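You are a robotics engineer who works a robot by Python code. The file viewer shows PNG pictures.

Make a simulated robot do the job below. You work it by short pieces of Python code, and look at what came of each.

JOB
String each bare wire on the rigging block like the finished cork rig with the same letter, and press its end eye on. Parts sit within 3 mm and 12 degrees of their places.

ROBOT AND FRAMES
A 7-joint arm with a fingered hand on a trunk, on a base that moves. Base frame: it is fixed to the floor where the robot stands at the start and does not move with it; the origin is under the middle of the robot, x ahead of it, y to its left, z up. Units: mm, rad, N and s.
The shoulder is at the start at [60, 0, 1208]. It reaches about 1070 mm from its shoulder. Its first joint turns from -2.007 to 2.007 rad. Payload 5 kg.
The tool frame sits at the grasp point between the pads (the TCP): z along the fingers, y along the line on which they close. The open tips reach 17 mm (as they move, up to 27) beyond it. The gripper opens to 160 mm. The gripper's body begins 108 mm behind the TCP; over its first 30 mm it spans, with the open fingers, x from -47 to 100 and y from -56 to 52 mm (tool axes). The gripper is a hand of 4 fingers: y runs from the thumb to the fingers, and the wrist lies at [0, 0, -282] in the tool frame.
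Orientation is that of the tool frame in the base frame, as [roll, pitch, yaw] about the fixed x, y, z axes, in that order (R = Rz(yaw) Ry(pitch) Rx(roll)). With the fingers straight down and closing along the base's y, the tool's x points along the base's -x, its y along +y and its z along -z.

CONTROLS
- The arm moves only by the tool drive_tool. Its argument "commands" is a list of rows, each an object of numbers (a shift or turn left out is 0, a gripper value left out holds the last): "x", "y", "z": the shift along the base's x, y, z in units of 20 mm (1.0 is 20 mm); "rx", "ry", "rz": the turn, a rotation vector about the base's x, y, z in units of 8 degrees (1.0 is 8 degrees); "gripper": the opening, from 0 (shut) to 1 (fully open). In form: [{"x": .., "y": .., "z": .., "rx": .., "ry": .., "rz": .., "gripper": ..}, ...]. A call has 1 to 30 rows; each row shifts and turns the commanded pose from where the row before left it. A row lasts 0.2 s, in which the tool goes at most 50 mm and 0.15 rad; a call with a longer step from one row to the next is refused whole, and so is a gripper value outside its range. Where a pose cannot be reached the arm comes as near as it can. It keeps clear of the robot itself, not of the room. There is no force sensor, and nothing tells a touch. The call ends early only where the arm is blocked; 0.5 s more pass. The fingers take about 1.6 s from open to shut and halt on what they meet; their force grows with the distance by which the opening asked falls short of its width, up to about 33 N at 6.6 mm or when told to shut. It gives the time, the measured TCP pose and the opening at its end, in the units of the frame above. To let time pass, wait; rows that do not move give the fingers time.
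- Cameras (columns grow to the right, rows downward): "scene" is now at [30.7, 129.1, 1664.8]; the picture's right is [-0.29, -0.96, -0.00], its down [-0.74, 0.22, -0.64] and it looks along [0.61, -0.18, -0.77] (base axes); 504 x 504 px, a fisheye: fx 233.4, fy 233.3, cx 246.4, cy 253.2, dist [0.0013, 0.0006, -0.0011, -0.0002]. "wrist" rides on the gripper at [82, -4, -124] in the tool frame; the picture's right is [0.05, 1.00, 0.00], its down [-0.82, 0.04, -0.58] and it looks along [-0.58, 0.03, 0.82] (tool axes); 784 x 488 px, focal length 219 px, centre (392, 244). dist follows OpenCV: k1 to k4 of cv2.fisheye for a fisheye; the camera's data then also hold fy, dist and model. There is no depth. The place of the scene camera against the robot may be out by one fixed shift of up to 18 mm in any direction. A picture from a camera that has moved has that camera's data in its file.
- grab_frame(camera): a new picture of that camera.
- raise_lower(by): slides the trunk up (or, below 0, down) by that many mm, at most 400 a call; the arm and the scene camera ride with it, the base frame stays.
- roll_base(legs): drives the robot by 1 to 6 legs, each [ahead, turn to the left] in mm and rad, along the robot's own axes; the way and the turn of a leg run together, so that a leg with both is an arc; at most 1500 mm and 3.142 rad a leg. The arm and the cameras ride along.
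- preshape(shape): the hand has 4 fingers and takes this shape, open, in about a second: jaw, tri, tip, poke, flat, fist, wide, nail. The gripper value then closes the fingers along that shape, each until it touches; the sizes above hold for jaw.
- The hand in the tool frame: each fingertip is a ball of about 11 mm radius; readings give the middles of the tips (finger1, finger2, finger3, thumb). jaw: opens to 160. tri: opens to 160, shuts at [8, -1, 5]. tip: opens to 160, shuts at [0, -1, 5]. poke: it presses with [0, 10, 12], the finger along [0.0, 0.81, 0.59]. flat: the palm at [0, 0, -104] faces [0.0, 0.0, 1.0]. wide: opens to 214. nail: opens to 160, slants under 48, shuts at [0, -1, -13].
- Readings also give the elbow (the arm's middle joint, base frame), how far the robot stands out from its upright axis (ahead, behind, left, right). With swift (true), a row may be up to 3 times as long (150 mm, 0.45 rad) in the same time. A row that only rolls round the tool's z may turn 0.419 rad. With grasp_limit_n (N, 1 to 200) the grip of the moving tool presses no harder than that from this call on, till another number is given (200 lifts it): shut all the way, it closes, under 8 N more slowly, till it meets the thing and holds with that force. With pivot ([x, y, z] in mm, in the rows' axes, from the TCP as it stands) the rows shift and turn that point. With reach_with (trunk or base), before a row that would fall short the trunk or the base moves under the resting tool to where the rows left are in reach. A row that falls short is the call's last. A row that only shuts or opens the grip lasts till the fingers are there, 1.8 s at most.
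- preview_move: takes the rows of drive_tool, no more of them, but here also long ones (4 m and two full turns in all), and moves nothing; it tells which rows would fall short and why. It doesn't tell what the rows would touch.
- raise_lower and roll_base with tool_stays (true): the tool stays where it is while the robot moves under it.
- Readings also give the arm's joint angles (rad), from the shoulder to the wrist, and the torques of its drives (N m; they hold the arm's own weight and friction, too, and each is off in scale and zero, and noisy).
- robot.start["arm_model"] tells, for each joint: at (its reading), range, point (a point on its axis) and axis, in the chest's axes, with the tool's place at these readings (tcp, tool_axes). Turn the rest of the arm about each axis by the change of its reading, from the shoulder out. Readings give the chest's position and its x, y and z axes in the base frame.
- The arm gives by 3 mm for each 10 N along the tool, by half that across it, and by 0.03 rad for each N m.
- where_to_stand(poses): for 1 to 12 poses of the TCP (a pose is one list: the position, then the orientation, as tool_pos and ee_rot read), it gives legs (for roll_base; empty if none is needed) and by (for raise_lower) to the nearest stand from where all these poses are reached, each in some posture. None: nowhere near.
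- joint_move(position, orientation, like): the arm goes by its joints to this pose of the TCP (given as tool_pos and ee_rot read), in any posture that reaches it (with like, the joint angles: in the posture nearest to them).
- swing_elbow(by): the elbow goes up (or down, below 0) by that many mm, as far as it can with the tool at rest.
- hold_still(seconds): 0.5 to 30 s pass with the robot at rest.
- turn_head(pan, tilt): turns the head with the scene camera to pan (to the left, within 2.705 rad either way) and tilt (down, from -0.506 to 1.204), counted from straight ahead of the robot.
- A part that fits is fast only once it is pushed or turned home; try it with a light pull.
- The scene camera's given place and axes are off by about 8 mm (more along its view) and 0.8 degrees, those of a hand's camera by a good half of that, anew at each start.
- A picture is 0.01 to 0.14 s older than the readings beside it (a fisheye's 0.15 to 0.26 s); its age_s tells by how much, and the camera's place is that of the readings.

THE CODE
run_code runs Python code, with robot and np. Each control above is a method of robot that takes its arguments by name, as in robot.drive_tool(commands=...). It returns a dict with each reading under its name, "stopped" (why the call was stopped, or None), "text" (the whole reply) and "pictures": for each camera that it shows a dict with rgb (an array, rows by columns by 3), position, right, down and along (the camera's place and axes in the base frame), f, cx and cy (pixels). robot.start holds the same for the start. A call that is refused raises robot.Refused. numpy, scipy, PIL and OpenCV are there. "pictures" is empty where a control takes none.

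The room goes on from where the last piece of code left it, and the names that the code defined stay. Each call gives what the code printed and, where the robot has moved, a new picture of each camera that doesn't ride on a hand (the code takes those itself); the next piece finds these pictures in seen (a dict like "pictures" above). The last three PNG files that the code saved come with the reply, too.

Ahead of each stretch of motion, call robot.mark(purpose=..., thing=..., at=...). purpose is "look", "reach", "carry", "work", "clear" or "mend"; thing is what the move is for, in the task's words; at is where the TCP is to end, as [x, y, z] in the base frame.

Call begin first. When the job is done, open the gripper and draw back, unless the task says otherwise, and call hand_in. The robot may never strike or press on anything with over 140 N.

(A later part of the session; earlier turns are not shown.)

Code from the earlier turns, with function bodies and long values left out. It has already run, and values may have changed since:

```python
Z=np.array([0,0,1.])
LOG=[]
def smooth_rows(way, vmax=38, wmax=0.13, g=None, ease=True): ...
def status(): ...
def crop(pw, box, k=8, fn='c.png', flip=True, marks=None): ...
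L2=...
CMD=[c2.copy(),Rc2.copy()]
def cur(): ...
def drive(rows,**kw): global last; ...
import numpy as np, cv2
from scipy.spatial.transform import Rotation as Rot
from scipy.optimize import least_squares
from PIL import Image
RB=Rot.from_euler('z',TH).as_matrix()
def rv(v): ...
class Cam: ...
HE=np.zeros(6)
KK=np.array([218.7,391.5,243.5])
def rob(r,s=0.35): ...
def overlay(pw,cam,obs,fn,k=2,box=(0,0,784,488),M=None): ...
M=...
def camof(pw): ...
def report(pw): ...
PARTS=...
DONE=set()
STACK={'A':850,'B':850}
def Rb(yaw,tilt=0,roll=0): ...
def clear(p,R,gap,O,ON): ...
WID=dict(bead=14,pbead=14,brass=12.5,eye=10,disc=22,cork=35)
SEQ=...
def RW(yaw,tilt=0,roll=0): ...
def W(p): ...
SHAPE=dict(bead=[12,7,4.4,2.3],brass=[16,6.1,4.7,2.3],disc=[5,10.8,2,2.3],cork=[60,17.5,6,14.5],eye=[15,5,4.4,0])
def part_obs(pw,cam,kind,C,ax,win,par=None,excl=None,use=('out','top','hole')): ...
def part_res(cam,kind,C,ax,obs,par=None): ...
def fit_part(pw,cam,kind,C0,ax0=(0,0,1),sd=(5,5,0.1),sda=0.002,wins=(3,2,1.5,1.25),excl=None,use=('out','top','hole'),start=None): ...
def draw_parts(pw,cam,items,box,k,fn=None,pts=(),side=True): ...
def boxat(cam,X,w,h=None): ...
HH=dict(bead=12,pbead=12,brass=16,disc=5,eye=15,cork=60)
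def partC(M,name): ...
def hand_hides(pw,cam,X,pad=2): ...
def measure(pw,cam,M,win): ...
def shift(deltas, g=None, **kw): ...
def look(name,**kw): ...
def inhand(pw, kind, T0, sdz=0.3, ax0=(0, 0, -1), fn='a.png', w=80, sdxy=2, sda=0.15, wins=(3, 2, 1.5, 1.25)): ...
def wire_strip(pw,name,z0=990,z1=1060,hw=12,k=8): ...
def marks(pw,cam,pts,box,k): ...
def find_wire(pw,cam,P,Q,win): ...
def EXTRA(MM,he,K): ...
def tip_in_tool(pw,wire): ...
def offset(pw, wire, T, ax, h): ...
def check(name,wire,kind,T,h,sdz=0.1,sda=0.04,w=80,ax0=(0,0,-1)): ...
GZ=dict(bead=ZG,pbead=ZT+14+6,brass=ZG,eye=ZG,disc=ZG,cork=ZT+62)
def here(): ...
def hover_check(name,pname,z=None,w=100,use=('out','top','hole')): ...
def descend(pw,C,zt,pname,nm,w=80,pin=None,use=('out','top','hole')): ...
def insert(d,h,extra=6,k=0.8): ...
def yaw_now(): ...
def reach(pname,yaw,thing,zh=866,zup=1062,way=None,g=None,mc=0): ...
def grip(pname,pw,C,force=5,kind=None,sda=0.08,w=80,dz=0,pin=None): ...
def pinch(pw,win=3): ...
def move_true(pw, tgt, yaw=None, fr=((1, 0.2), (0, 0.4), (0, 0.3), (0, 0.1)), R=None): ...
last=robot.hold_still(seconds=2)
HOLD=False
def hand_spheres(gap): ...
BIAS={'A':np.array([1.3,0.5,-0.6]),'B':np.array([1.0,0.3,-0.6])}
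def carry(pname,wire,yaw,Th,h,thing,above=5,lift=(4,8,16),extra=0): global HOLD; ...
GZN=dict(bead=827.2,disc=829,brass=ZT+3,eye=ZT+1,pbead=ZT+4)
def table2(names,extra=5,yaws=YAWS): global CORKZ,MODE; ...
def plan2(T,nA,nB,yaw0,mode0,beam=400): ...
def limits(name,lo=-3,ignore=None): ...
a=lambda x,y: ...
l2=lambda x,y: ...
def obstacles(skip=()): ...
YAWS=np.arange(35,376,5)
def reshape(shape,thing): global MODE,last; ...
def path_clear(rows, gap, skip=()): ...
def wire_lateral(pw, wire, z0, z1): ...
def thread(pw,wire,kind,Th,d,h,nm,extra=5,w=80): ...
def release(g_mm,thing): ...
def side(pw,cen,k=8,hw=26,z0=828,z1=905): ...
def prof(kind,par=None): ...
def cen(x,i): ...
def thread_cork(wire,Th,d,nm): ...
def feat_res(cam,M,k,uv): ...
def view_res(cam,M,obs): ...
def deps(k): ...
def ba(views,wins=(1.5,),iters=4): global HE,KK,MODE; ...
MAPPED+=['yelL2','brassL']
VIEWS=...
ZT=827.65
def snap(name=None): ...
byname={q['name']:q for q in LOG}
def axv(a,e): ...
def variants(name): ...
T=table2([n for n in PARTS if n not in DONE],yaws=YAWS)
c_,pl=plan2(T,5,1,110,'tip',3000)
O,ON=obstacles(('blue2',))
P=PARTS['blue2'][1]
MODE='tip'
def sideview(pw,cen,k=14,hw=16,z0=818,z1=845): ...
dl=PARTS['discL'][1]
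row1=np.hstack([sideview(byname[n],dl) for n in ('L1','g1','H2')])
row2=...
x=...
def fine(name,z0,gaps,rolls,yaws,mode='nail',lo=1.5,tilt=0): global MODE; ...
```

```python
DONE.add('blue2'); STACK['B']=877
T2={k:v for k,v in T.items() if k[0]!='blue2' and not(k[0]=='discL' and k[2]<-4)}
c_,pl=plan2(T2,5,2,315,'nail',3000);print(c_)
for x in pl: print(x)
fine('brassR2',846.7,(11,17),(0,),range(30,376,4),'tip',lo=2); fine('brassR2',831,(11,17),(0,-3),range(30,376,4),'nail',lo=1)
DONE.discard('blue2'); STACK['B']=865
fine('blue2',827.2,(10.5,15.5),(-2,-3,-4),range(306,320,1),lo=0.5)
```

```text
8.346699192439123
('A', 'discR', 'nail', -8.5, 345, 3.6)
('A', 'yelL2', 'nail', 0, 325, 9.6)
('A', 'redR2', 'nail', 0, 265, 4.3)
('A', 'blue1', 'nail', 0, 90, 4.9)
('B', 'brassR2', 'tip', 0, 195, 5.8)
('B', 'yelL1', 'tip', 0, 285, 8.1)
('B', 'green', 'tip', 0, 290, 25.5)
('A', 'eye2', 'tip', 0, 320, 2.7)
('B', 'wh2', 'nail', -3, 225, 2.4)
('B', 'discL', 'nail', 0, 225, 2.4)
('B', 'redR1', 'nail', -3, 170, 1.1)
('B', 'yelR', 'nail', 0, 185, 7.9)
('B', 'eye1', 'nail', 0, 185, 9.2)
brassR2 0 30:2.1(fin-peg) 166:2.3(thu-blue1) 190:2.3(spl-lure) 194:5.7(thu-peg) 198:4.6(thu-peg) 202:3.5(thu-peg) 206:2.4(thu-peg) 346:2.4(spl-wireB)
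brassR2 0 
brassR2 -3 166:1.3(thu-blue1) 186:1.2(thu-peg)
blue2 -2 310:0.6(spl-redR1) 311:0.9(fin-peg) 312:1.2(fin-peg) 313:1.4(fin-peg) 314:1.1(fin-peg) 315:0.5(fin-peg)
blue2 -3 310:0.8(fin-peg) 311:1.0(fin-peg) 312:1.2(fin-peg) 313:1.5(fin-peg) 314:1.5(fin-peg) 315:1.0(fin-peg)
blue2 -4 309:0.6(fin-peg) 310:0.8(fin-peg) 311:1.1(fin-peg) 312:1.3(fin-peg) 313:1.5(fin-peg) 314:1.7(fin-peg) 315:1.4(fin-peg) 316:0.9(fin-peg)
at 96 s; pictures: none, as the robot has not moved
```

```python
def reach(pname,yaw,thing,zh=850,zup=1062,g=None,mc=0,roll=0,tilt=0,off=(-0.7,0)):
    p=here(); t=PARTS[pname][1]; y0=yaw_now(); R_=RB.T@cur()[1]; r0=np.degrees(np.arcsin(np.clip(-R_[2,1],-1,1)))
    yy=lambda a:(y0+(yaw-y0)*a,tilt*a,r0+(roll-r0)*a)
    robot.mark(purpose='reach',thing=thing,at=list(map(float,W([t[0],t[1],(GZ if MODE=='tip' else GZN)[PARTS[pname][0]]]))))
    q=p[:2]; e=t[:2]+off; far=(p[1]>-46)!=(t[1]>-46); gap=max(last['finger_gap'],0 if g is None else g*160)
    best=None
    for a in (0.75,0.88,1.0):
      for zmid in (990,1025,zup):
        for yend in (0.8,1.0):
            w_=[(np.r_[q,zup-6],yy(0)),(np.r_[q+(e-q)*0.15,zup+6],yy(0.2*yend)),(np.r_[q+(e-q)*(0.62 if far else 0.45),zup+4],yy((0.65 if zmid<zup else 0.8)*yend)),(np.r_[q+(e-q)*a,zmid],yy(yend)),(np.r_[e,zh+55],yy(1)),(np.r_[e,zh+8],yy(1))]
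            # split big turns, so that each leg is under half a turn
            rows=smooth_rows([(W(a_),RW(*b)) for a_,b in w_],vmax=38,wmax=0.147,g=g)+[dict({'z':-5.5/20},**({} if g is None else {'gripper':g})),{'z':-2.5/20}]
            keep=[CMD[0].copy(),CMD[1].copy()]; n0=0
            while CMD[0][2]<zup-8:
                r=rows[n0]; CMD[0]=CMD[0]+20*np.array([r[k] for k in 'xyz']); CMD[1]=rv(np.radians(8)*np.array([r[k] for k in('rx','ry','rz')]))@CMD[1]; n0+=1
            cl=path_clear(rows[n0:],gap,(pname,)); CMD[0],CMD[1]=keep
            sc=min(cl[0],6)-0.3*len(rows)
            if best is None or sc>best[0]+1e-6: best=(sc,rows,cl)
    _,rows,cl=best
    pr_=rows if len(rows)<=30 else merge_rows(rows)
    t_=robot.preview_move(commands=pr_)['text'].split('\n')[0]; print(len(rows),cl,t_)
    if cl[0]<mc or not t_.startswith('every'): print('NOT MOVED'); return False
    if len(rows)>30: drive(rows[:-8],grasp_limit_n=200) if len(rows)<=38 else (drive(rows[:30],grasp_limit_n=200),drive(rows[30:-8])); drive(rows[-8:])
    else: drive(rows,grasp_limit_n=200)
    status(); return True
def merge_rows(rows):
    out=[]
    for i in range(0,len(rows),2):
        rs=rows[i:i+2]; r={k:sum(a.get(k,0) for a in rs) for k in 'xyz'}; R=np.eye(3)
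        for a in rs: R=rv(np.radians(8)*np.array([a.get(k,0) for k in('rx','ry','rz')]))@R
        r.update(dict(zip(('rx','ry','rz'),map(float,np.degrees(Rot.from_matrix(R).as_rotvec())/8)))); out.append(r)
    return out
reshape('nail','brass weight on wire B')
pw,c=look('rB1'); crop(pw,(300,200,500,400),4,'b.png')
if reach('blue2',313,'blue bead for wire B',zh=850,g=17/160,roll=-3):
    pw,c,C=hover_check('h7','blue2'); print(last['finger_gap'],last['fingertips']); overlay(pw,c,pw['obs'],'w.png',2,M=M)
```

```text
159.2 None [ 503.45  -95.79 1027.2 ] [ 502.8   -96.01 1026.46]
tool [ 503.88  -95.81 1027.03] -cmd [1.07 0.2  0.57] rot-cmd [ 4.17 -1.48  2.03] x [ 0.09  0.31  0.11  0.78  0.78 -0.23] sd [0.11 0.19 0.12 0.73 0.58 0.46]
30 (np.float64(14.672681251813497), 'thumb', 'peg', array([ 486., -247.,  850.])) every row is in reach
tcpB [ 486.06 -246.98  850.  ] rot [3.092, 0.001, 1.91] gap 17.1 q [0.833, 0.771, -0.197, 1.918, 0.264, 0.559, -1.817] t 103.5
tool [ 487.57 -247.36  850.35] -cmd [ 1.51 -0.38  0.35] rot-cmd [ 5.22 -3.12  3.53] x [ 0.73 -0.03 -0.03 -2.    0.53 -2.52] sd [0.07 0.06 0.1  1.21 0.85 0.65]
part [ 487.47 -246.97  833.64] moved [ 0.71  0.01 -0.01] res 0.22 84 in tool [ 0.4 -0.6 16.7] pinch (array([ 0.84, -0.27]), np.float64(17.725312099226684))
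17.1 [[30.0, 124.9, -15.1], [0.1, 18.2, -12.2], [-29.3, 125.1, -14.8], [-0.2, -21.1, -13.9]]
at 104 s; pictures: scene, b.png, a.png, w.png
```

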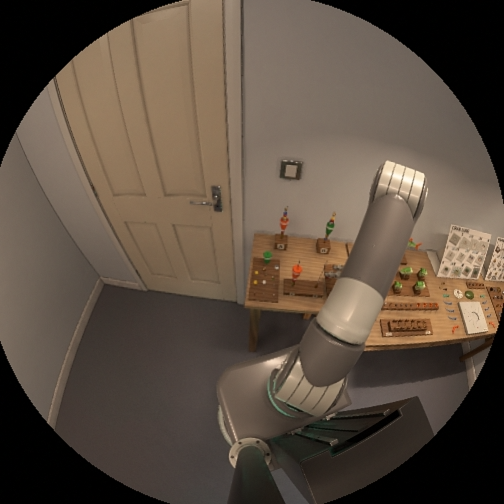

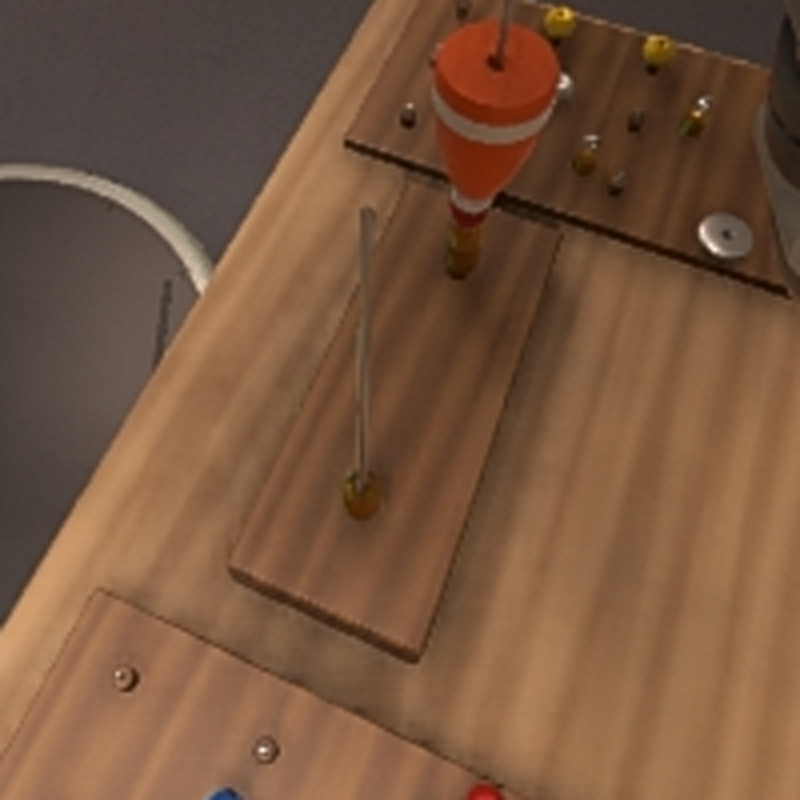

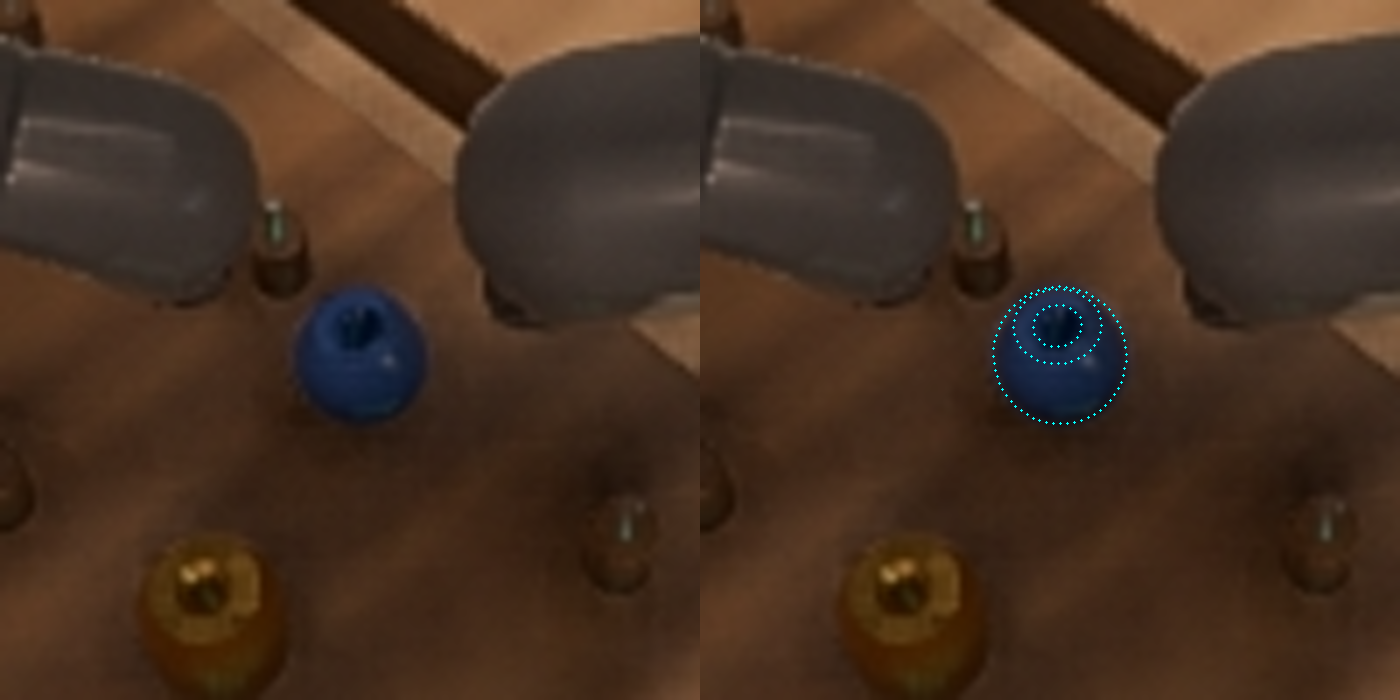

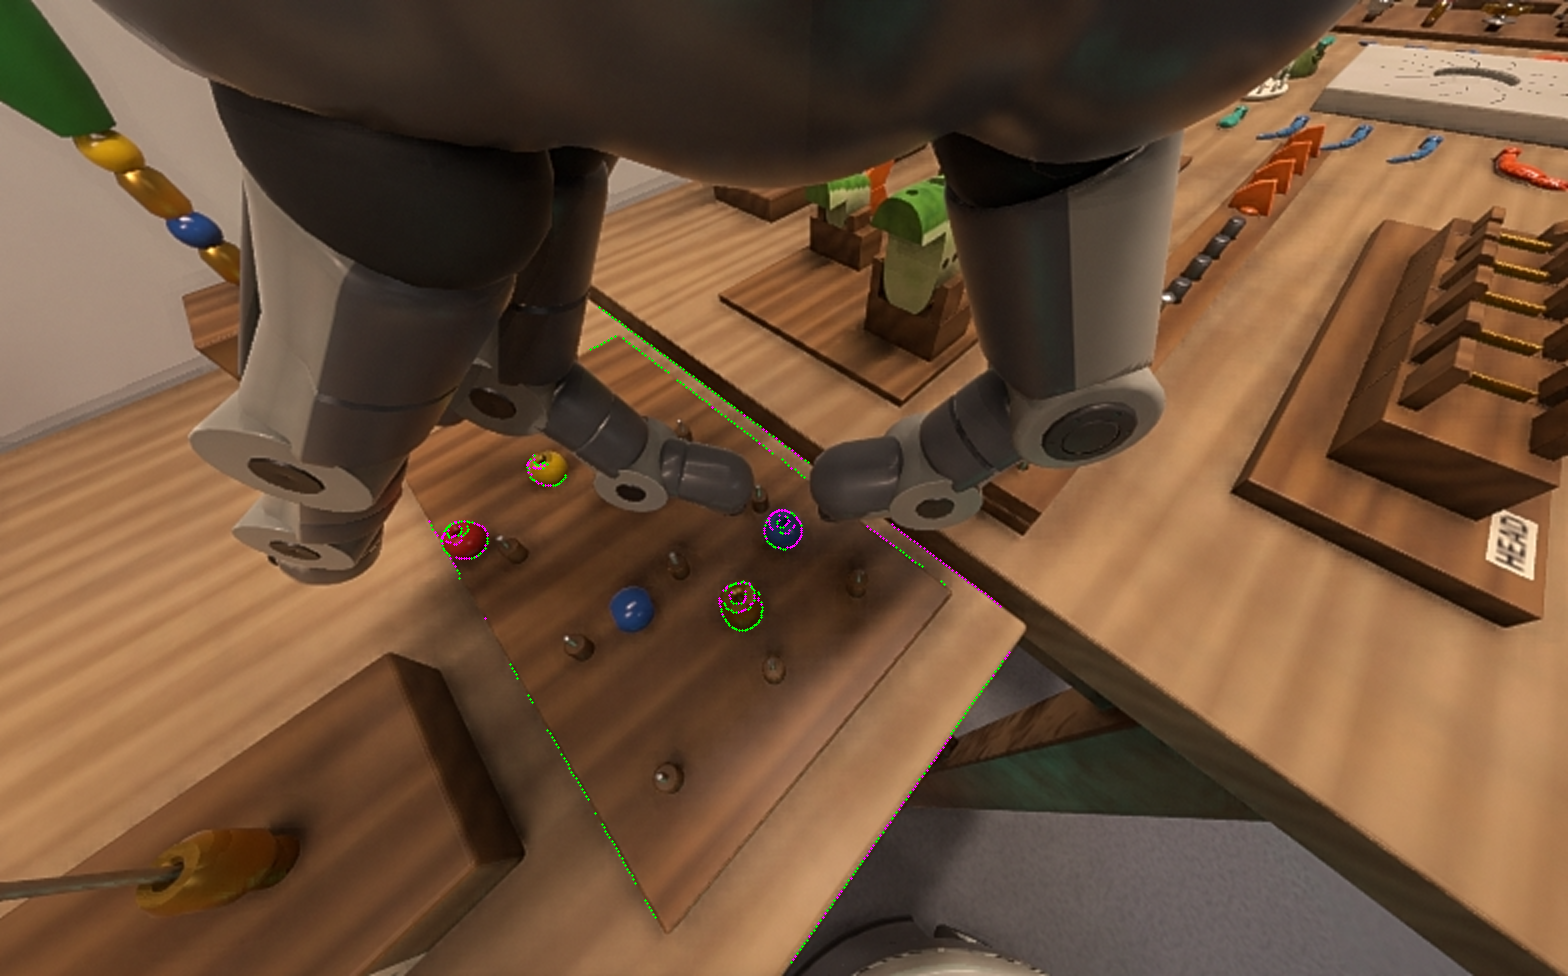

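```python
h7=pw
PIN=np.array([0.5,-1.0,0])
def descend_nail(pw,C,pname,nm,zt=827.3,w=80,use=('out','top','hole')):
    c=camof(pw); T=PIN.copy(); T[2]=zt-C[2]
    tgt=np.r_[(C-c.tR@T)[:2],zt]; d=tgt-c.tp
    shift([(d[0],d[1],d[2]*0.2),(0,0,d[2]*0.4),(0,0,d[2]*0.28),(0,0,d[2]*0.12)])
    PARTS[pname]=(PARTS[pname][0],C.copy())
    return hover_check(nm,pname,w=w,use=use)
pw,c,C=descend_nail(pw,C,'blue2','g7',zt=827.3); print(last['fingertips'])
```

```text
tool [ 489.95 -247.18  827.84] -cmd [ 2.68 -1.1   0.9 ] rot-cmd [ 4.11 -1.23  3.98] x [ 1.31  0.11  0.85 -0.85 -0.4  -0.68] sd [0.05 0.05 0.1  1.35 1.14 0.72]
part [ 487.91 -247.3   833.65] moved [ 0.44 -0.33  0.  ] res 0.21 96 in tool [ 1.29 -1.29 -5.88] pinch (array([ 0.59, -0.89]), np.float64(15.852905595606586))
[[30.0, 124.9, -15.1], [0.1, 18.2, -12.2], [-29.3, 125.1, -14.8], [-0.2, -21.1, -13.9]]
at 105 s; pictures: scene, a.png
```

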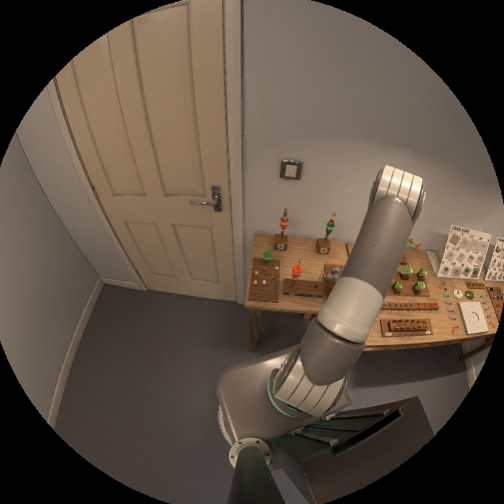

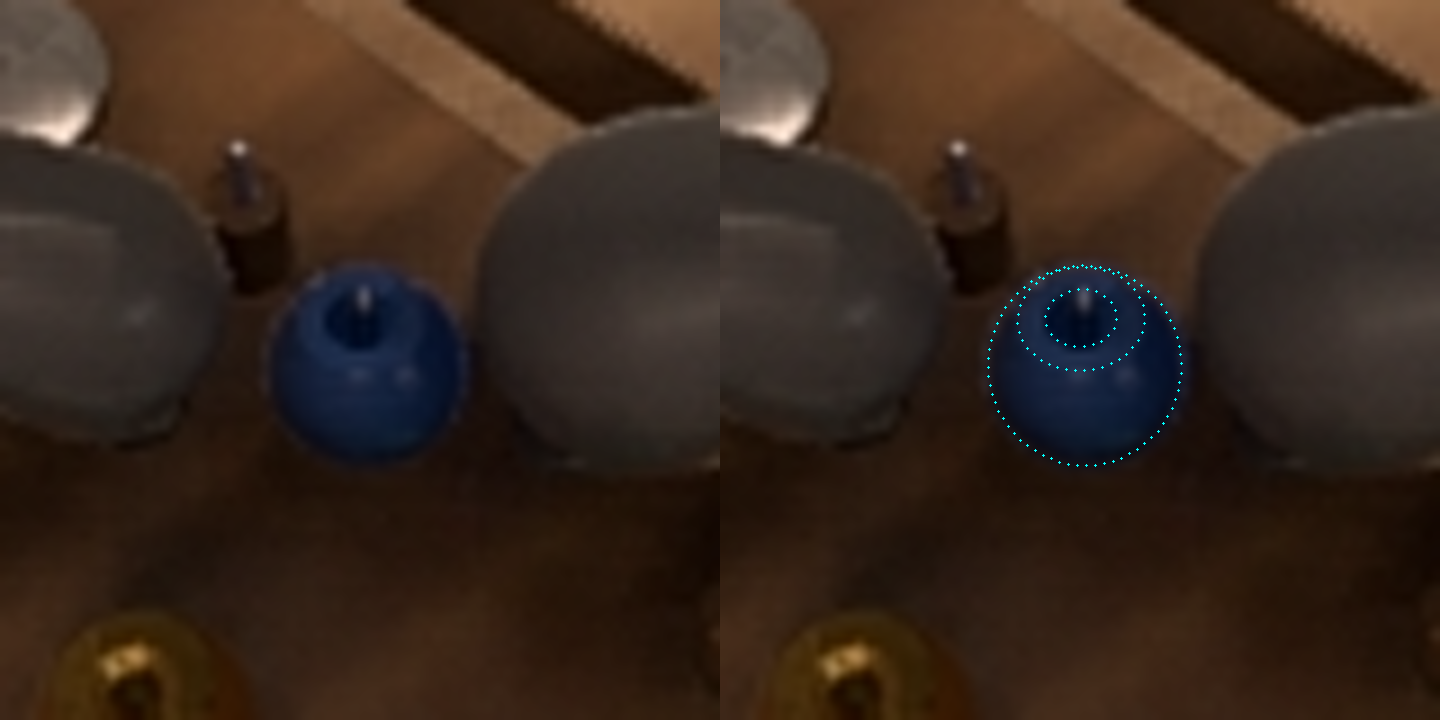

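```python
PIN=np.array([0.7,-1.1,0])
Th,axh=grip('blue2',pw,C,force=3,dz=-0.6,sda=0.03)
robot.mark(purpose='carry',thing='blue bead for wire B',at=list(map(float,W([504.7,-96,1012]))))
shift([(0,0,5),(0,0,10),(0,0,16)])
print(last['finger_gap'],last['fingertips'])
pw,c=look('l7',gone={'blue2'}); Th,axh=inhand(pw,'bead',Th,sdz=0.1,sda=0.05); crop(pw,(150,180,600,420),3,'c.png')
```

```text
gap 10.4 [-1.0, 14.5, -11.9] [-0.1, -17.4, -14.9]
tool [ 488.94 -246.03  827.42] -cmd [ 2.14 -0.2   1.08] rot-cmd [ 5.8  -2.34  1.05] x [ 0.41 -0.24  0.63 -1.2   0.25  1.5 ] sd [0.06 0.05 0.08 1.34 1.09 0.75]
expected [-0.24 -1.33 -6.3 ]
in hand [ 0.76 -1.19 -6.3 ] axis [ 0.    0.04 -1.  ] tilt deg 2.1 res 0.15 74
7.8 [[29.8, 110.4, -4.1], [0.3, 13.2, -11.6], [-30.0, 111.0, -3.8], [0.3, -16.3, -13.7]]
tool [ 489.22 -246.39  857.19] -cmd [ 2.42 -0.56 -0.16] rot-cmd [ 4.46 -6.87  1.07] x [ 1.49  0.15  0.47 -4.06 -1.72  0.38] sd [0.07 0.06 0.11 1.16 0.89 0.53]
in hand [ 1.67 -2.23 -6.3 ] axis [ 0.01  0.01 -1.  ] tilt deg 0.9 res 0.23 25
at 107 s; pictures: scene, b.png, a.png, c.png
```

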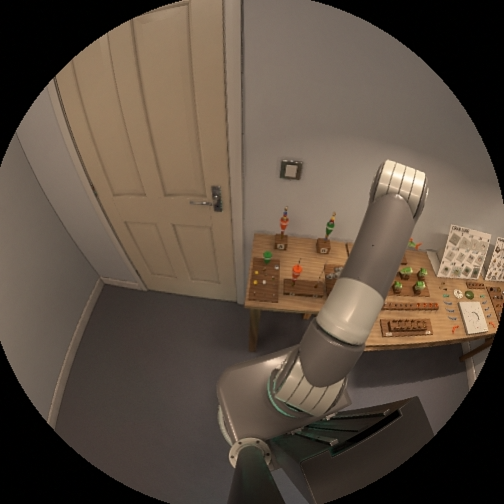

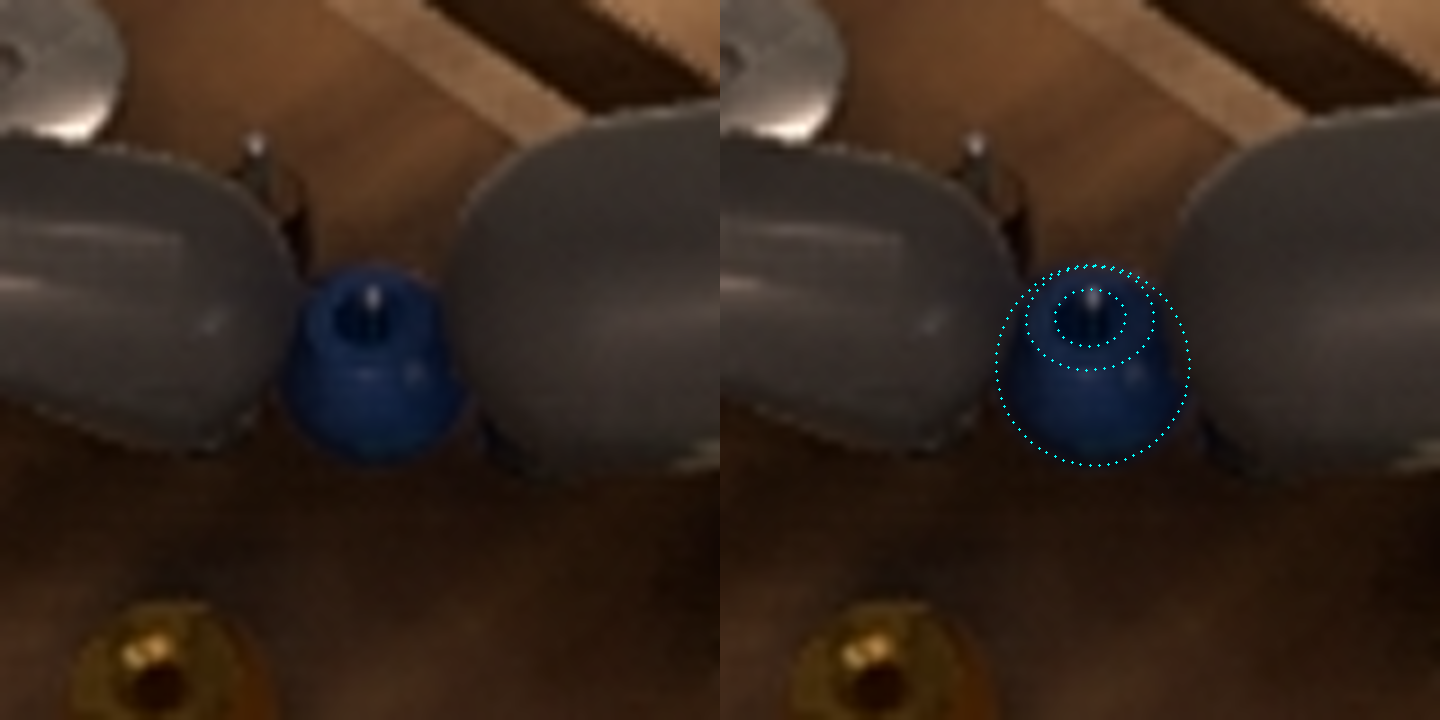

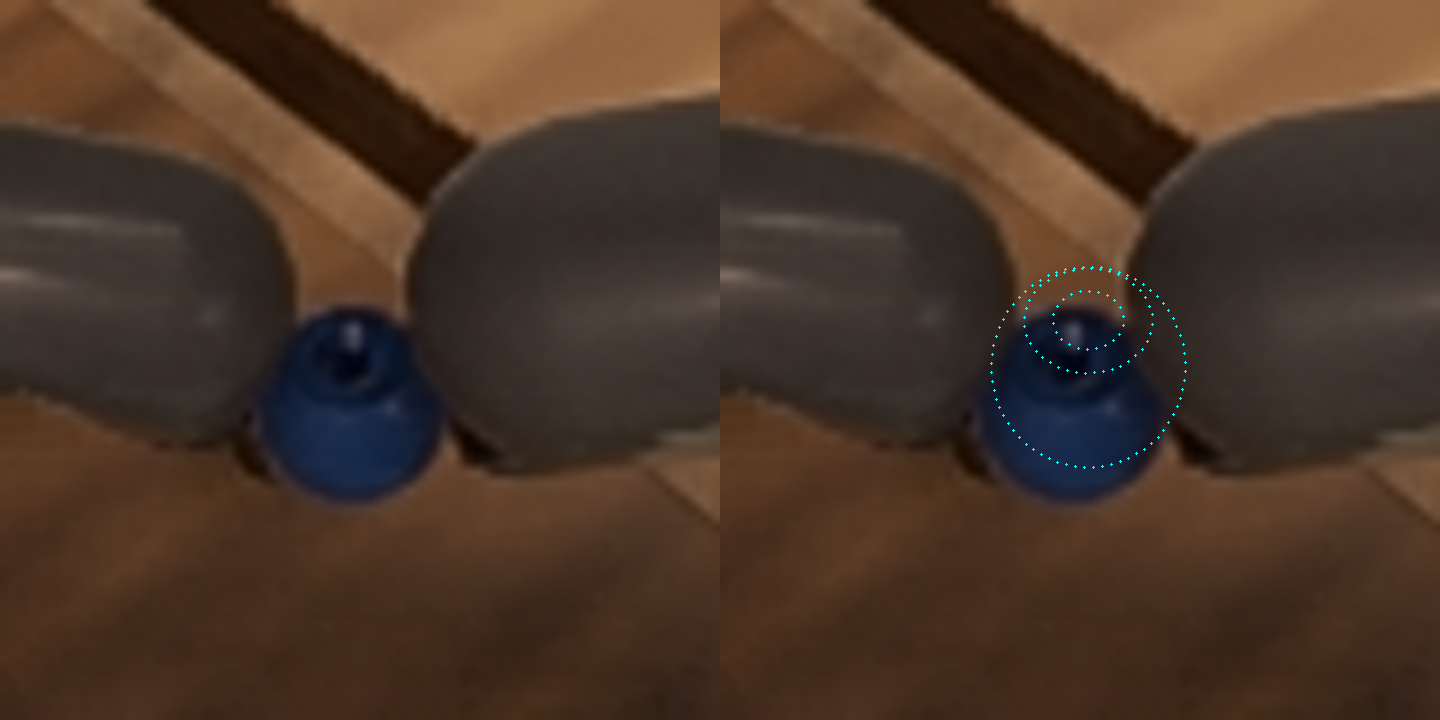

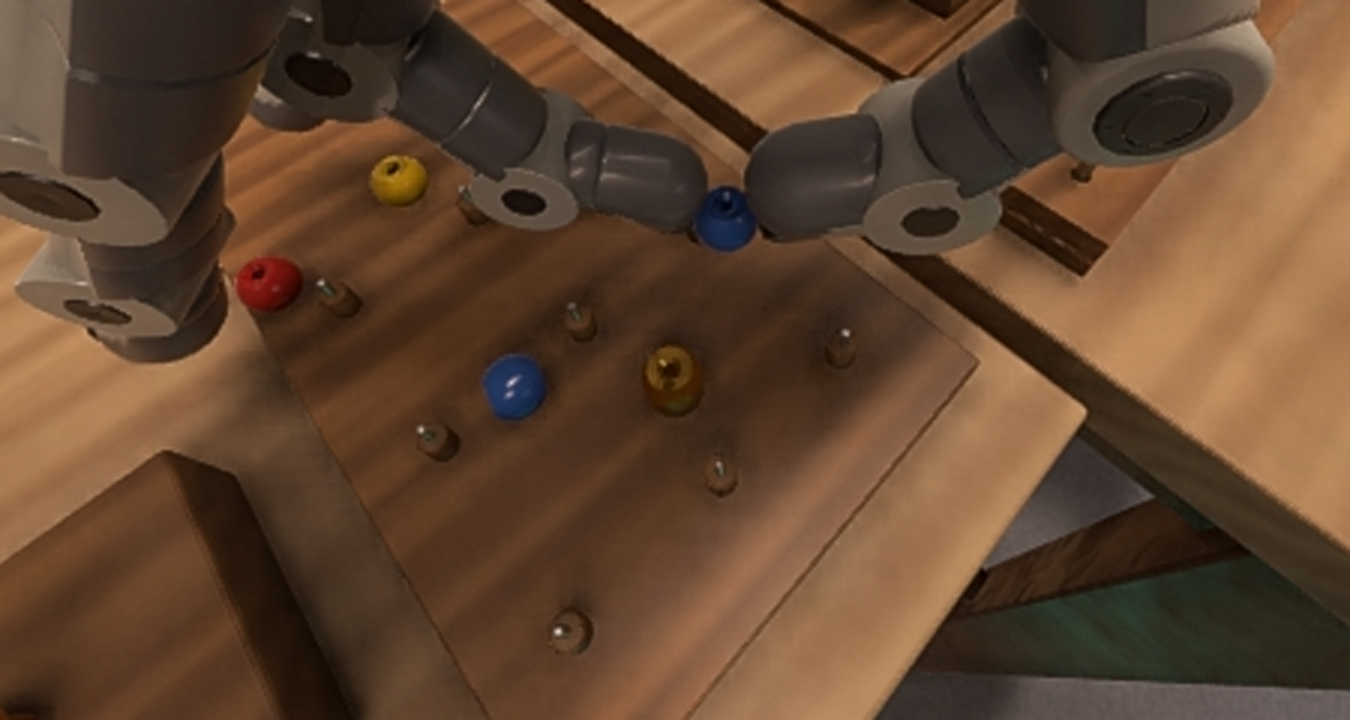

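```python
def inhand2(pw,kind,T0,sd,ax0=(0,0,-1),fn='a.png',w=60,sda=0.1,start=None,wins=(3,2,1.5,1.25)):
    ct=Cam(np.zeros(3),np.eye(3),HE,KK)
    C,ax,e,n=fit_part(pw,ct,kind,T0,ax0,sd=sd,sda=sda,wins=wins,excl=lambda p,N:hand_hides(pw,ct,ct.ray(p),0.0),start=start)
    print('in hand',C,'axis',ax,'res',round(e,2),n)
    if fn: draw_parts(pw,ct,[(kind,C,ax)],boxat(ct,np.array([0,0,-3.]),w),720//w,fn)
    return C,ax
T1,a1=inhand2(pw,'bead',np.array([0.7,-0.7,-1.0]),(0.3,2,3),fn='b.png')
last=robot.hold_still(seconds=1.5); print(last['finger_gap'],last['fingertips'])
pw,c=look('l7b',gone={'blue2'}); T2,a2=inhand2(pw,'bead',np.array([0.7,-0.7,-1.0]),(0.3,2,3))
```

```text
in hand [ 0.76 -1.04  0.13] axis [-0.03  0.04 -1.  ] res 0.14 68
7.8 [[29.8, 110.4, -4.1], [0.3, 13.2, -11.6], [-30.0, 111.0, -3.8], [0.3, -16.3, -13.7]]
tool [ 489.64 -246.35  857.22] -cmd [ 2.84 -0.53 -0.13] rot-cmd [ 5.19 -6.37  1.31] x [ 1.74  0.18  0.42 -3.85 -2.19  0.75] sd [0.07 0.06 0.1  1.14 0.87 0.53]
in hand [ 0.73 -1.    0.15] axis [-0.04  0.06 -1.  ] res 0.14 70
at 109 s; pictures: scene, b.png, a.png
```

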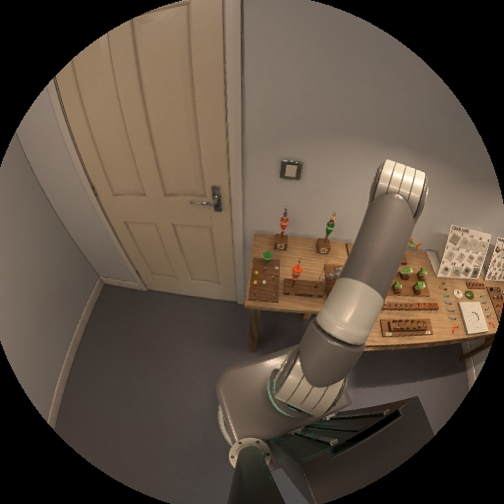

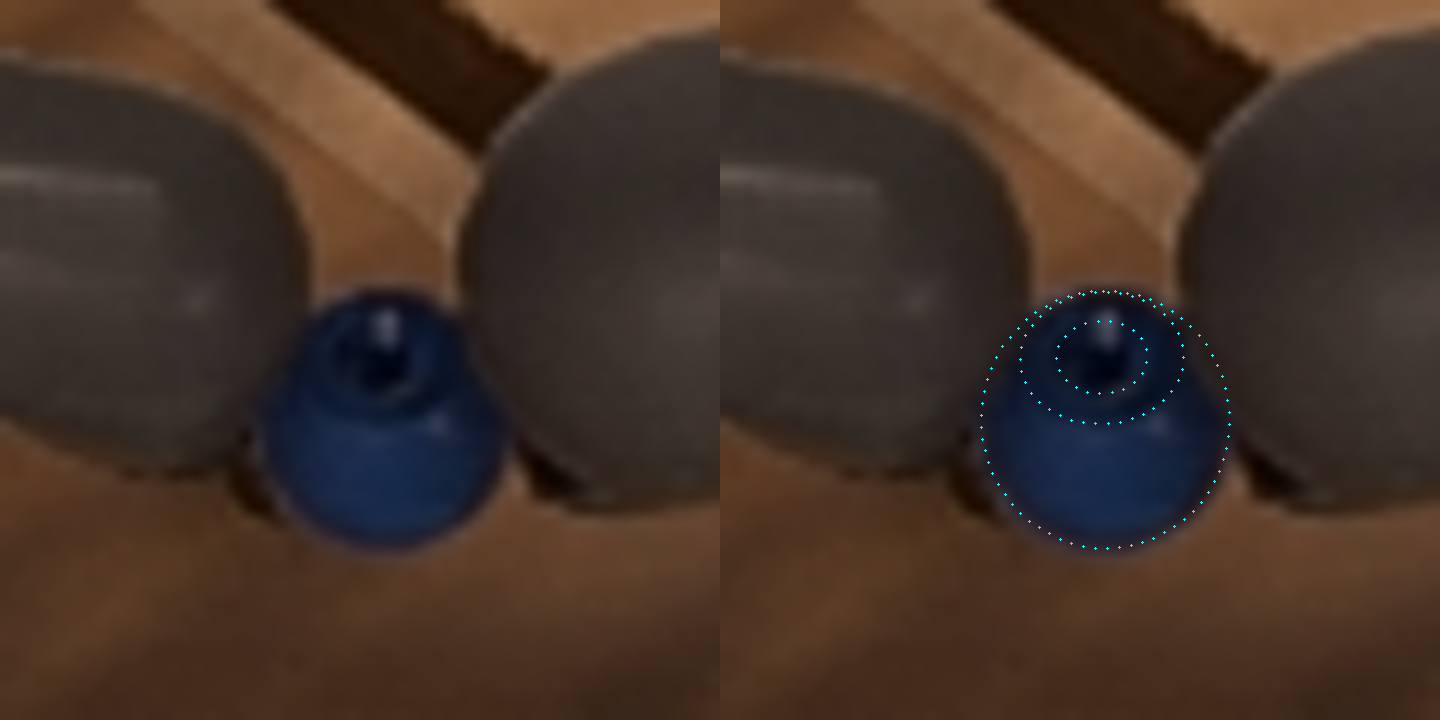

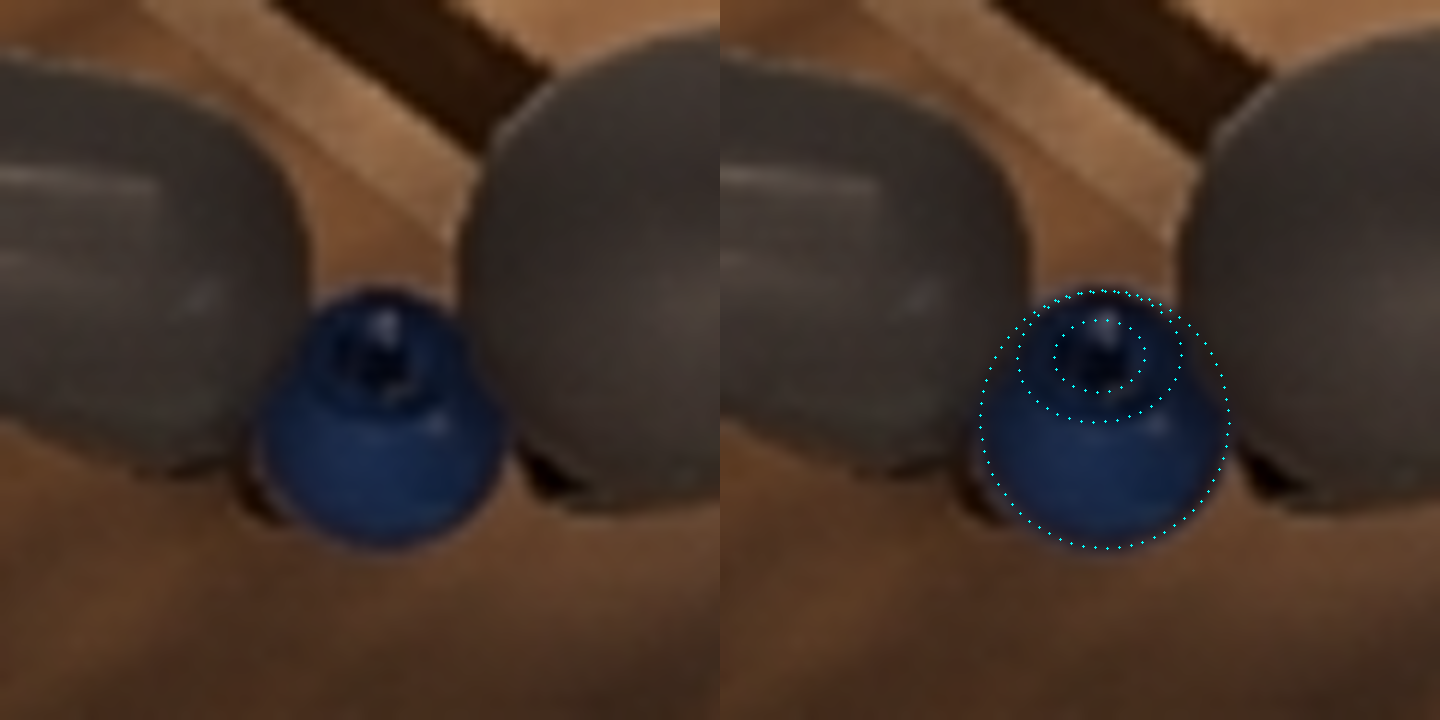

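```python
DONE.add('blue2')
byname={q['name']:q for q in LOG}
for n in ('t6','rB1','h7','g7','l7b'): VIEWS.append(byname[n])
byname['rB1']['mode']='tip'
Mold={k:v.copy() for k,v in M.items()}; HEold=HE.copy()
sd=ba(VIEWS,(2,1.5),3)
for k in ('trL','trR','table','tA','tB','blue2','redR1','yelR','redR2','brassR2','discR','eb'): print(k,M[k],M[k]-Mold[k])
print(HE,HEold,KK)
for n in ('t6','rB1','h7','g7','l7b','H2','g2'): report(byname[n])
ct=Cam(np.zeros(3),np.eye(3),HE,KK)
def depth_fit(pw,kind,C,ax):
    # place along the line of sight from the outline's size alone
    u=C-ct.o; u/=np.linalg.norm(u); out=[]
    ob=part_obs(pw,ct,kind,C,ax,1.25,excl=lambda p,N:hand_hides(pw,ct,ct.ray(p),0.0),use=('out',))
    s_=least_squares(lambda x:np.r_[rob(part_res(ct,kind,C+x,ax,ob),0.4),1e-3*x],np.zeros(3)); return C+s_.x,s_.x@u
print(depth_fit(byname['c_blue2'],'bead',np.array([0.76,-1.19,-6.3]),np.array([0,.05,-1])),depth_fit(byname['g7'],'bead',np.array([1.29,-1.29,-5.9]),np.array([0,.05,-1])))
print(depth_fit(byname['l7'],'bead',T1,a1),depth_fit(byname['l7b'],'bead',T2,a2))
```

```text
trL [540.36 119.74  -4.65 109.64  61.05 827.69] [-0.14 -0.05 -1.   -0.03 -0.04  0.05]
trR [ 538.54 -212.43   -4.64  109.64   61.23  827.66] [-0.38  0.08 -0.1  -0.04 -0.05  0.01]
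table [655.67  15.61  -5.21 249.79 301.3  819.95] [-0.09  0.08 -1.06  0.22  0.06 -0.21]
tA [ 504.73    3.67 1026.54] [-0.2   0.03 -0.01]
tB [ 504.5   -95.95 1026.57] [-0.24  0.    0.01]
blue2 [ 486.54 -246.84] [-0.22  0.14]
redR1 [ 570.26 -160.22] [-0.24 -0.11]
yelR [ 579.12 -198.52] [-0.29 -0.02]
redR2 [ 568.34 -232.73] [-0.33  0.08]
brassR2 [ 475.11 -216.3 ] [-0.18  0.1 ]
discR [ 531.89 -245.9 ] [-0.28  0.09]
eb [0.02] [0.01]
[ 0.28  0.36 -0.48  6.68 -6.41  8.83] [ 0.25  0.12 -0.49  7.1  -5.75  8.24] [218.61 391.23 243.67]
t6 x [ 0.4 -0.7 -0.4  1.6  0.9 -0. ] top.trL.0:28/0.19/0.19 bot.trL.0:31/-0.08/0.13 top.trL.1:19/0.15/0.15 top.trL.2:9/-0.12/0.12 top.trL.3:22/0.08/0.11 top.trR.0:22/0.23/0.23 top.trR.1:29/0.03/0.19 top.trR.2:60/0.60/0.60 top.trR.3:58/0.14/0.15 top.table.0:19/-0.23/0.23 top.table.3:120/-0.05/0.09 wire.wA:9/-0.01/0.11 wire.wB:31/-0.37/1.05
rB1 x [-0.   0.3 -0.   1.   0.8 -0.2] top.trL.0:44/0.15/0.15 bot.trL.0:43/-0.13/0.15 top.trL.2:30/-0.24/0.25 top.trL.3:23/0.08/0.08 top.trR.0:15/0.02/0.09 top.trR.1:27/0.15/0.19 top.trR.2:54/0.67/0.67 top.trR.3:62/0.17/0.17 top.table.0:9/-0.20/0.20 top.table.3:147/0.01/0.12 wire.wA:18/0.04/0.17 wire.wB:30/-0.48/1.00 part.redR1:59/0.02/0.17 part.yelR:64/0.06/0.29 part.blue2:71/0.17/0.30 part.brassR2:69/0.18/0.42
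h7 x [ 0.2 -0.1  0.  -1.8  1.4 -1.8] top.trR.0:74/-0.14/0.16 top.trR.1:7/0.03/0.04 top.trR.2:62/-0.17/0.17 top.table.0:101/-0.16/0.16 top.table.3:96/0.19/0.21 part.redR1:87/-0.04/0.24 part.yelR:46/-0.01/0.32 part.blue2:83/0.11/0.39 part.brassR2:102/0.02/0.25
g7 x [ 0.6  0.1  0.6 -1.2 -0.2 -0.3] top.trR.0:63/-0.06/0.12 top.trR.2:60/-0.04/0.10 top.table.0:95/-0.09/0.13 top.table.3:99/0.07/0.10 part.blue2:90/-0.01/0.46 part.brassR2:106/-0.00/0.34
l7b x [ 1.2  0.1  0.3 -2.4 -0.9  0.5] top.trR.0:78/-0.06/0.11 top.trR.2:52/-0.02/0.09 top.table.0:100/-0.06/0.08 top.table.3:92/0.14/0.17 wire.wB:13/-0.00/0.06 part.redR1:80/-0.04/0.21 part.brassR2:97/0.06/0.30
H2 x [-0.5  0.2 -0.1 -0.2 -1.   0.5] top.trL.0:19/0.15/0.15 bot.trL.0:16/-0.41/0.41 top.trL.1:18/-0.05/0.11 top.trL.3:17/-0.11/0.11 top.trR.0:111/-0.04/0.11 top.trR.1:39/-0.09/0.14 top.trR.2:73/0.02/0.14 top.trR.3:48/0.03/0.08 top.table.0:103/0.19/0.20 top.table.3:125/-0.08/0.11 part.redR1:88/-0.05/0.19 part.yelR:107/0.10/0.20 part.blue2:113/0.05/0.11 part.redR2:125/0.07/0.16 part.brassR1:85/0.15/0.21 part.brassR2:95/0.06/0.29 part.brassR3:106/0.08/0.24 part.discR:120/-0.01/0.17
g2 x [-0.2  0.6  0.  -0.5  1.1  0.4] top.trL.0:9/0.22/0.22 bot.trL.0:8/-0.21/0.21 top.trL.1:20/0.03/0.14 top.trL.3:9/-0.01/0.14 top.trR.0:154/0.03/0.09 top.trR.1:63/-0.04/0.13 top.trR.2:35/0.21/0.29 top.trR.3:36/-0.12/0.17 top.table.0:140/0.12/0.18 top.table.3:90/-0.05/0.11 wire.wB:38/-0.03/0.12 part.yelR:86/0.04/0.35 part.blue2:89/0.06/0.18 part.redR2:94/-0.00/0.13 part.brassR3:96/0.08/0.18 part.discR:94/-0.00/0.30
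(array([-0.25, -1.11, -4.74]), np.float64(1.8560350739888813)) (array([ 0.97, -1.19, -5.44]), np.float64(0.5579303221269809))
(array([ 0.5 , -0.88,  0.64]), np.float64(0.5672794018280843)) (array([ 0.17, -0.84,  1.12]), np.float64(1.115987374558137))
at 109 s; pictures: none, as the robot has not moved
```

```python
for n in MAPPED: PARTS[n]=(PARTS[n][0],partC(M,n))
WIRE={'A':M['tA'][:2],'B':M['tB'][:2]}
def ypr():
    R_=RB.T@cur()[1]; return yaw_now(),float(np.degrees(np.arcsin(np.clip(-R_[2,1],-1,1))))
def carry(pname,wire,yaw,Th,h,thing,above=5,lift=(4,8,16),extra=0,roll=None,tilt=0,vmax=36,ax=None):
    global HOLD
    DONE.add(pname); p=here(); t=M['t'+wire]; y0,r0=ypr(); HOLD=True
    if roll is None: roll=r0
    R1=Rb(yaw,tilt,roll); end=t+[0,0,1.1+above+h/2]-R1@Th-BIAS[wire]
    robot.mark(purpose='carry',thing=thing,at=list(map(float,W(end-[0,0,above+h+5]))))
    q=p[:2]; e=end[:2]; yy=lambda a:(y0+(yaw-y0)*a,tilt*a,r0+(roll-r0)*a)
    best=None
    for dzc in (16,26,38,52):
      for f1 in (0.3,0.15,0.03):
        for late in (0,1):
            zc=end[2]+dzc+extra
            keep=[CMD[0].copy(),CMD[1].copy()]; CMD[0]=CMD[0]+[0,0,sum(lift)]
            way=[(np.r_[q+(e-q)*0.02,max(p[2]+sum(lift)+30,925)],yy(0.1*(1-late))),(np.r_[q+(e-q)*f1,zc-25],yy(0.45*(1-late))),(np.r_[q+(e-q)*(f1+0.18),zc],yy(0.7-0.4*late)),(np.r_[q+(e-q)*0.88,zc],yy(0.95)),(end+[0,0,11],yy(1))]
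            r2=smooth_rows([(W(a),RW(*b)) for a,b in way],vmax=vmax,wmax=0.14)
            cl=path_clear(r2[:-2],WID[PARTS[pname][0]]); CMD[0],CMD[1]=keep
            rows=[{'z':z/20} for z in lift]+r2+[{'z':-6/20},{'z':-3.5/20},{'z':-1.5/20}]
            sc=min(cl[0],7)-0.3*len(rows)-dzc*0.02
            if best is None or sc>best[0]+1e-6: best=(sc,rows,cl)
      if best[2][0]>7: break
    _,rows,cl=best; HOLD=False
    t_=robot.preview_move(commands=rows if len(rows)<=30 else merge_rows(rows))['text'].split('\n')[0]; print(len(rows),cl,t_)
    if not t_.startswith('every') or cl[0]<0: print('NOT MOVED'); return False
    if len(rows)>30: drive(rows[:-8]); drive(rows[-8:])
    else: drive(rows)
    status(); return True
Th=np.array([0.8,-1.0,0.0])
if carry('blue2','B',285,Th,12,'blue bead for wire B',lift=(8,),vmax=28):
    pw,c,Th,axh,d=check('t7','B','bead',Th,12,sda=0.04,ax0=(0,0.05,-1)); print(wire_lateral(pw,'B',985,1016)[:3]); report(pw); overlay(pw,c,pw['obs'],'w.png',2,M=M)
```

```text
16 (np.float64(23.984540174353697), 'idle', 'yelR', array([ 487., -246.,  872.])) every row is in reach
tcpB [ 504.67  -96.76 1039.32] rot [3.09, -0.009, 1.427] gap 7.8 q [0.326, 0.316, -0.412, 2.063, -0.003, 0.887, -0.97] t 111.9
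tool [ 505.46  -96.97 1039.81] -cmd [ 0.78 -0.21  0.48] rot-cmd [ 3.08  6.96 -2.68] x [-0.12  0.66 -0.18 -1.95  1.22 -0.21] sd [0.1  0.1  0.15 0.4  0.51 0.55]
in hand [ 0.82 -0.74 -0.01] axis [-0.02  0.04 -1.  ] tilt deg 1.4 res 0.17 59
offset [-0.07  0.25 -6.12] in tool [ 0.22 -0.3   6.11] gap 7.8
(0.29748465369311144, 0.09641473476683135, 0.05177105328052187)
t7 x [-0.1  0.7 -0.2 -1.9  1.2 -0.2] top.trL.0:66/-0.12/0.12 bot.trL.0:63/0.12/0.13 top.trL.1:12/-0.08/0.11 top.trR.0:7/0.00/0.10 top.trR.1:11/0.14/0.14 top.trR.3:21/0.16/0.24 top.table.0:10/-0.10/0.12 top.table.3:112/-0.05/0.16 wire.wA:11/0.02/0.02 wire.wB:32/0.05/0.14
at 112 s; pictures: scene, a.png, w.png
```

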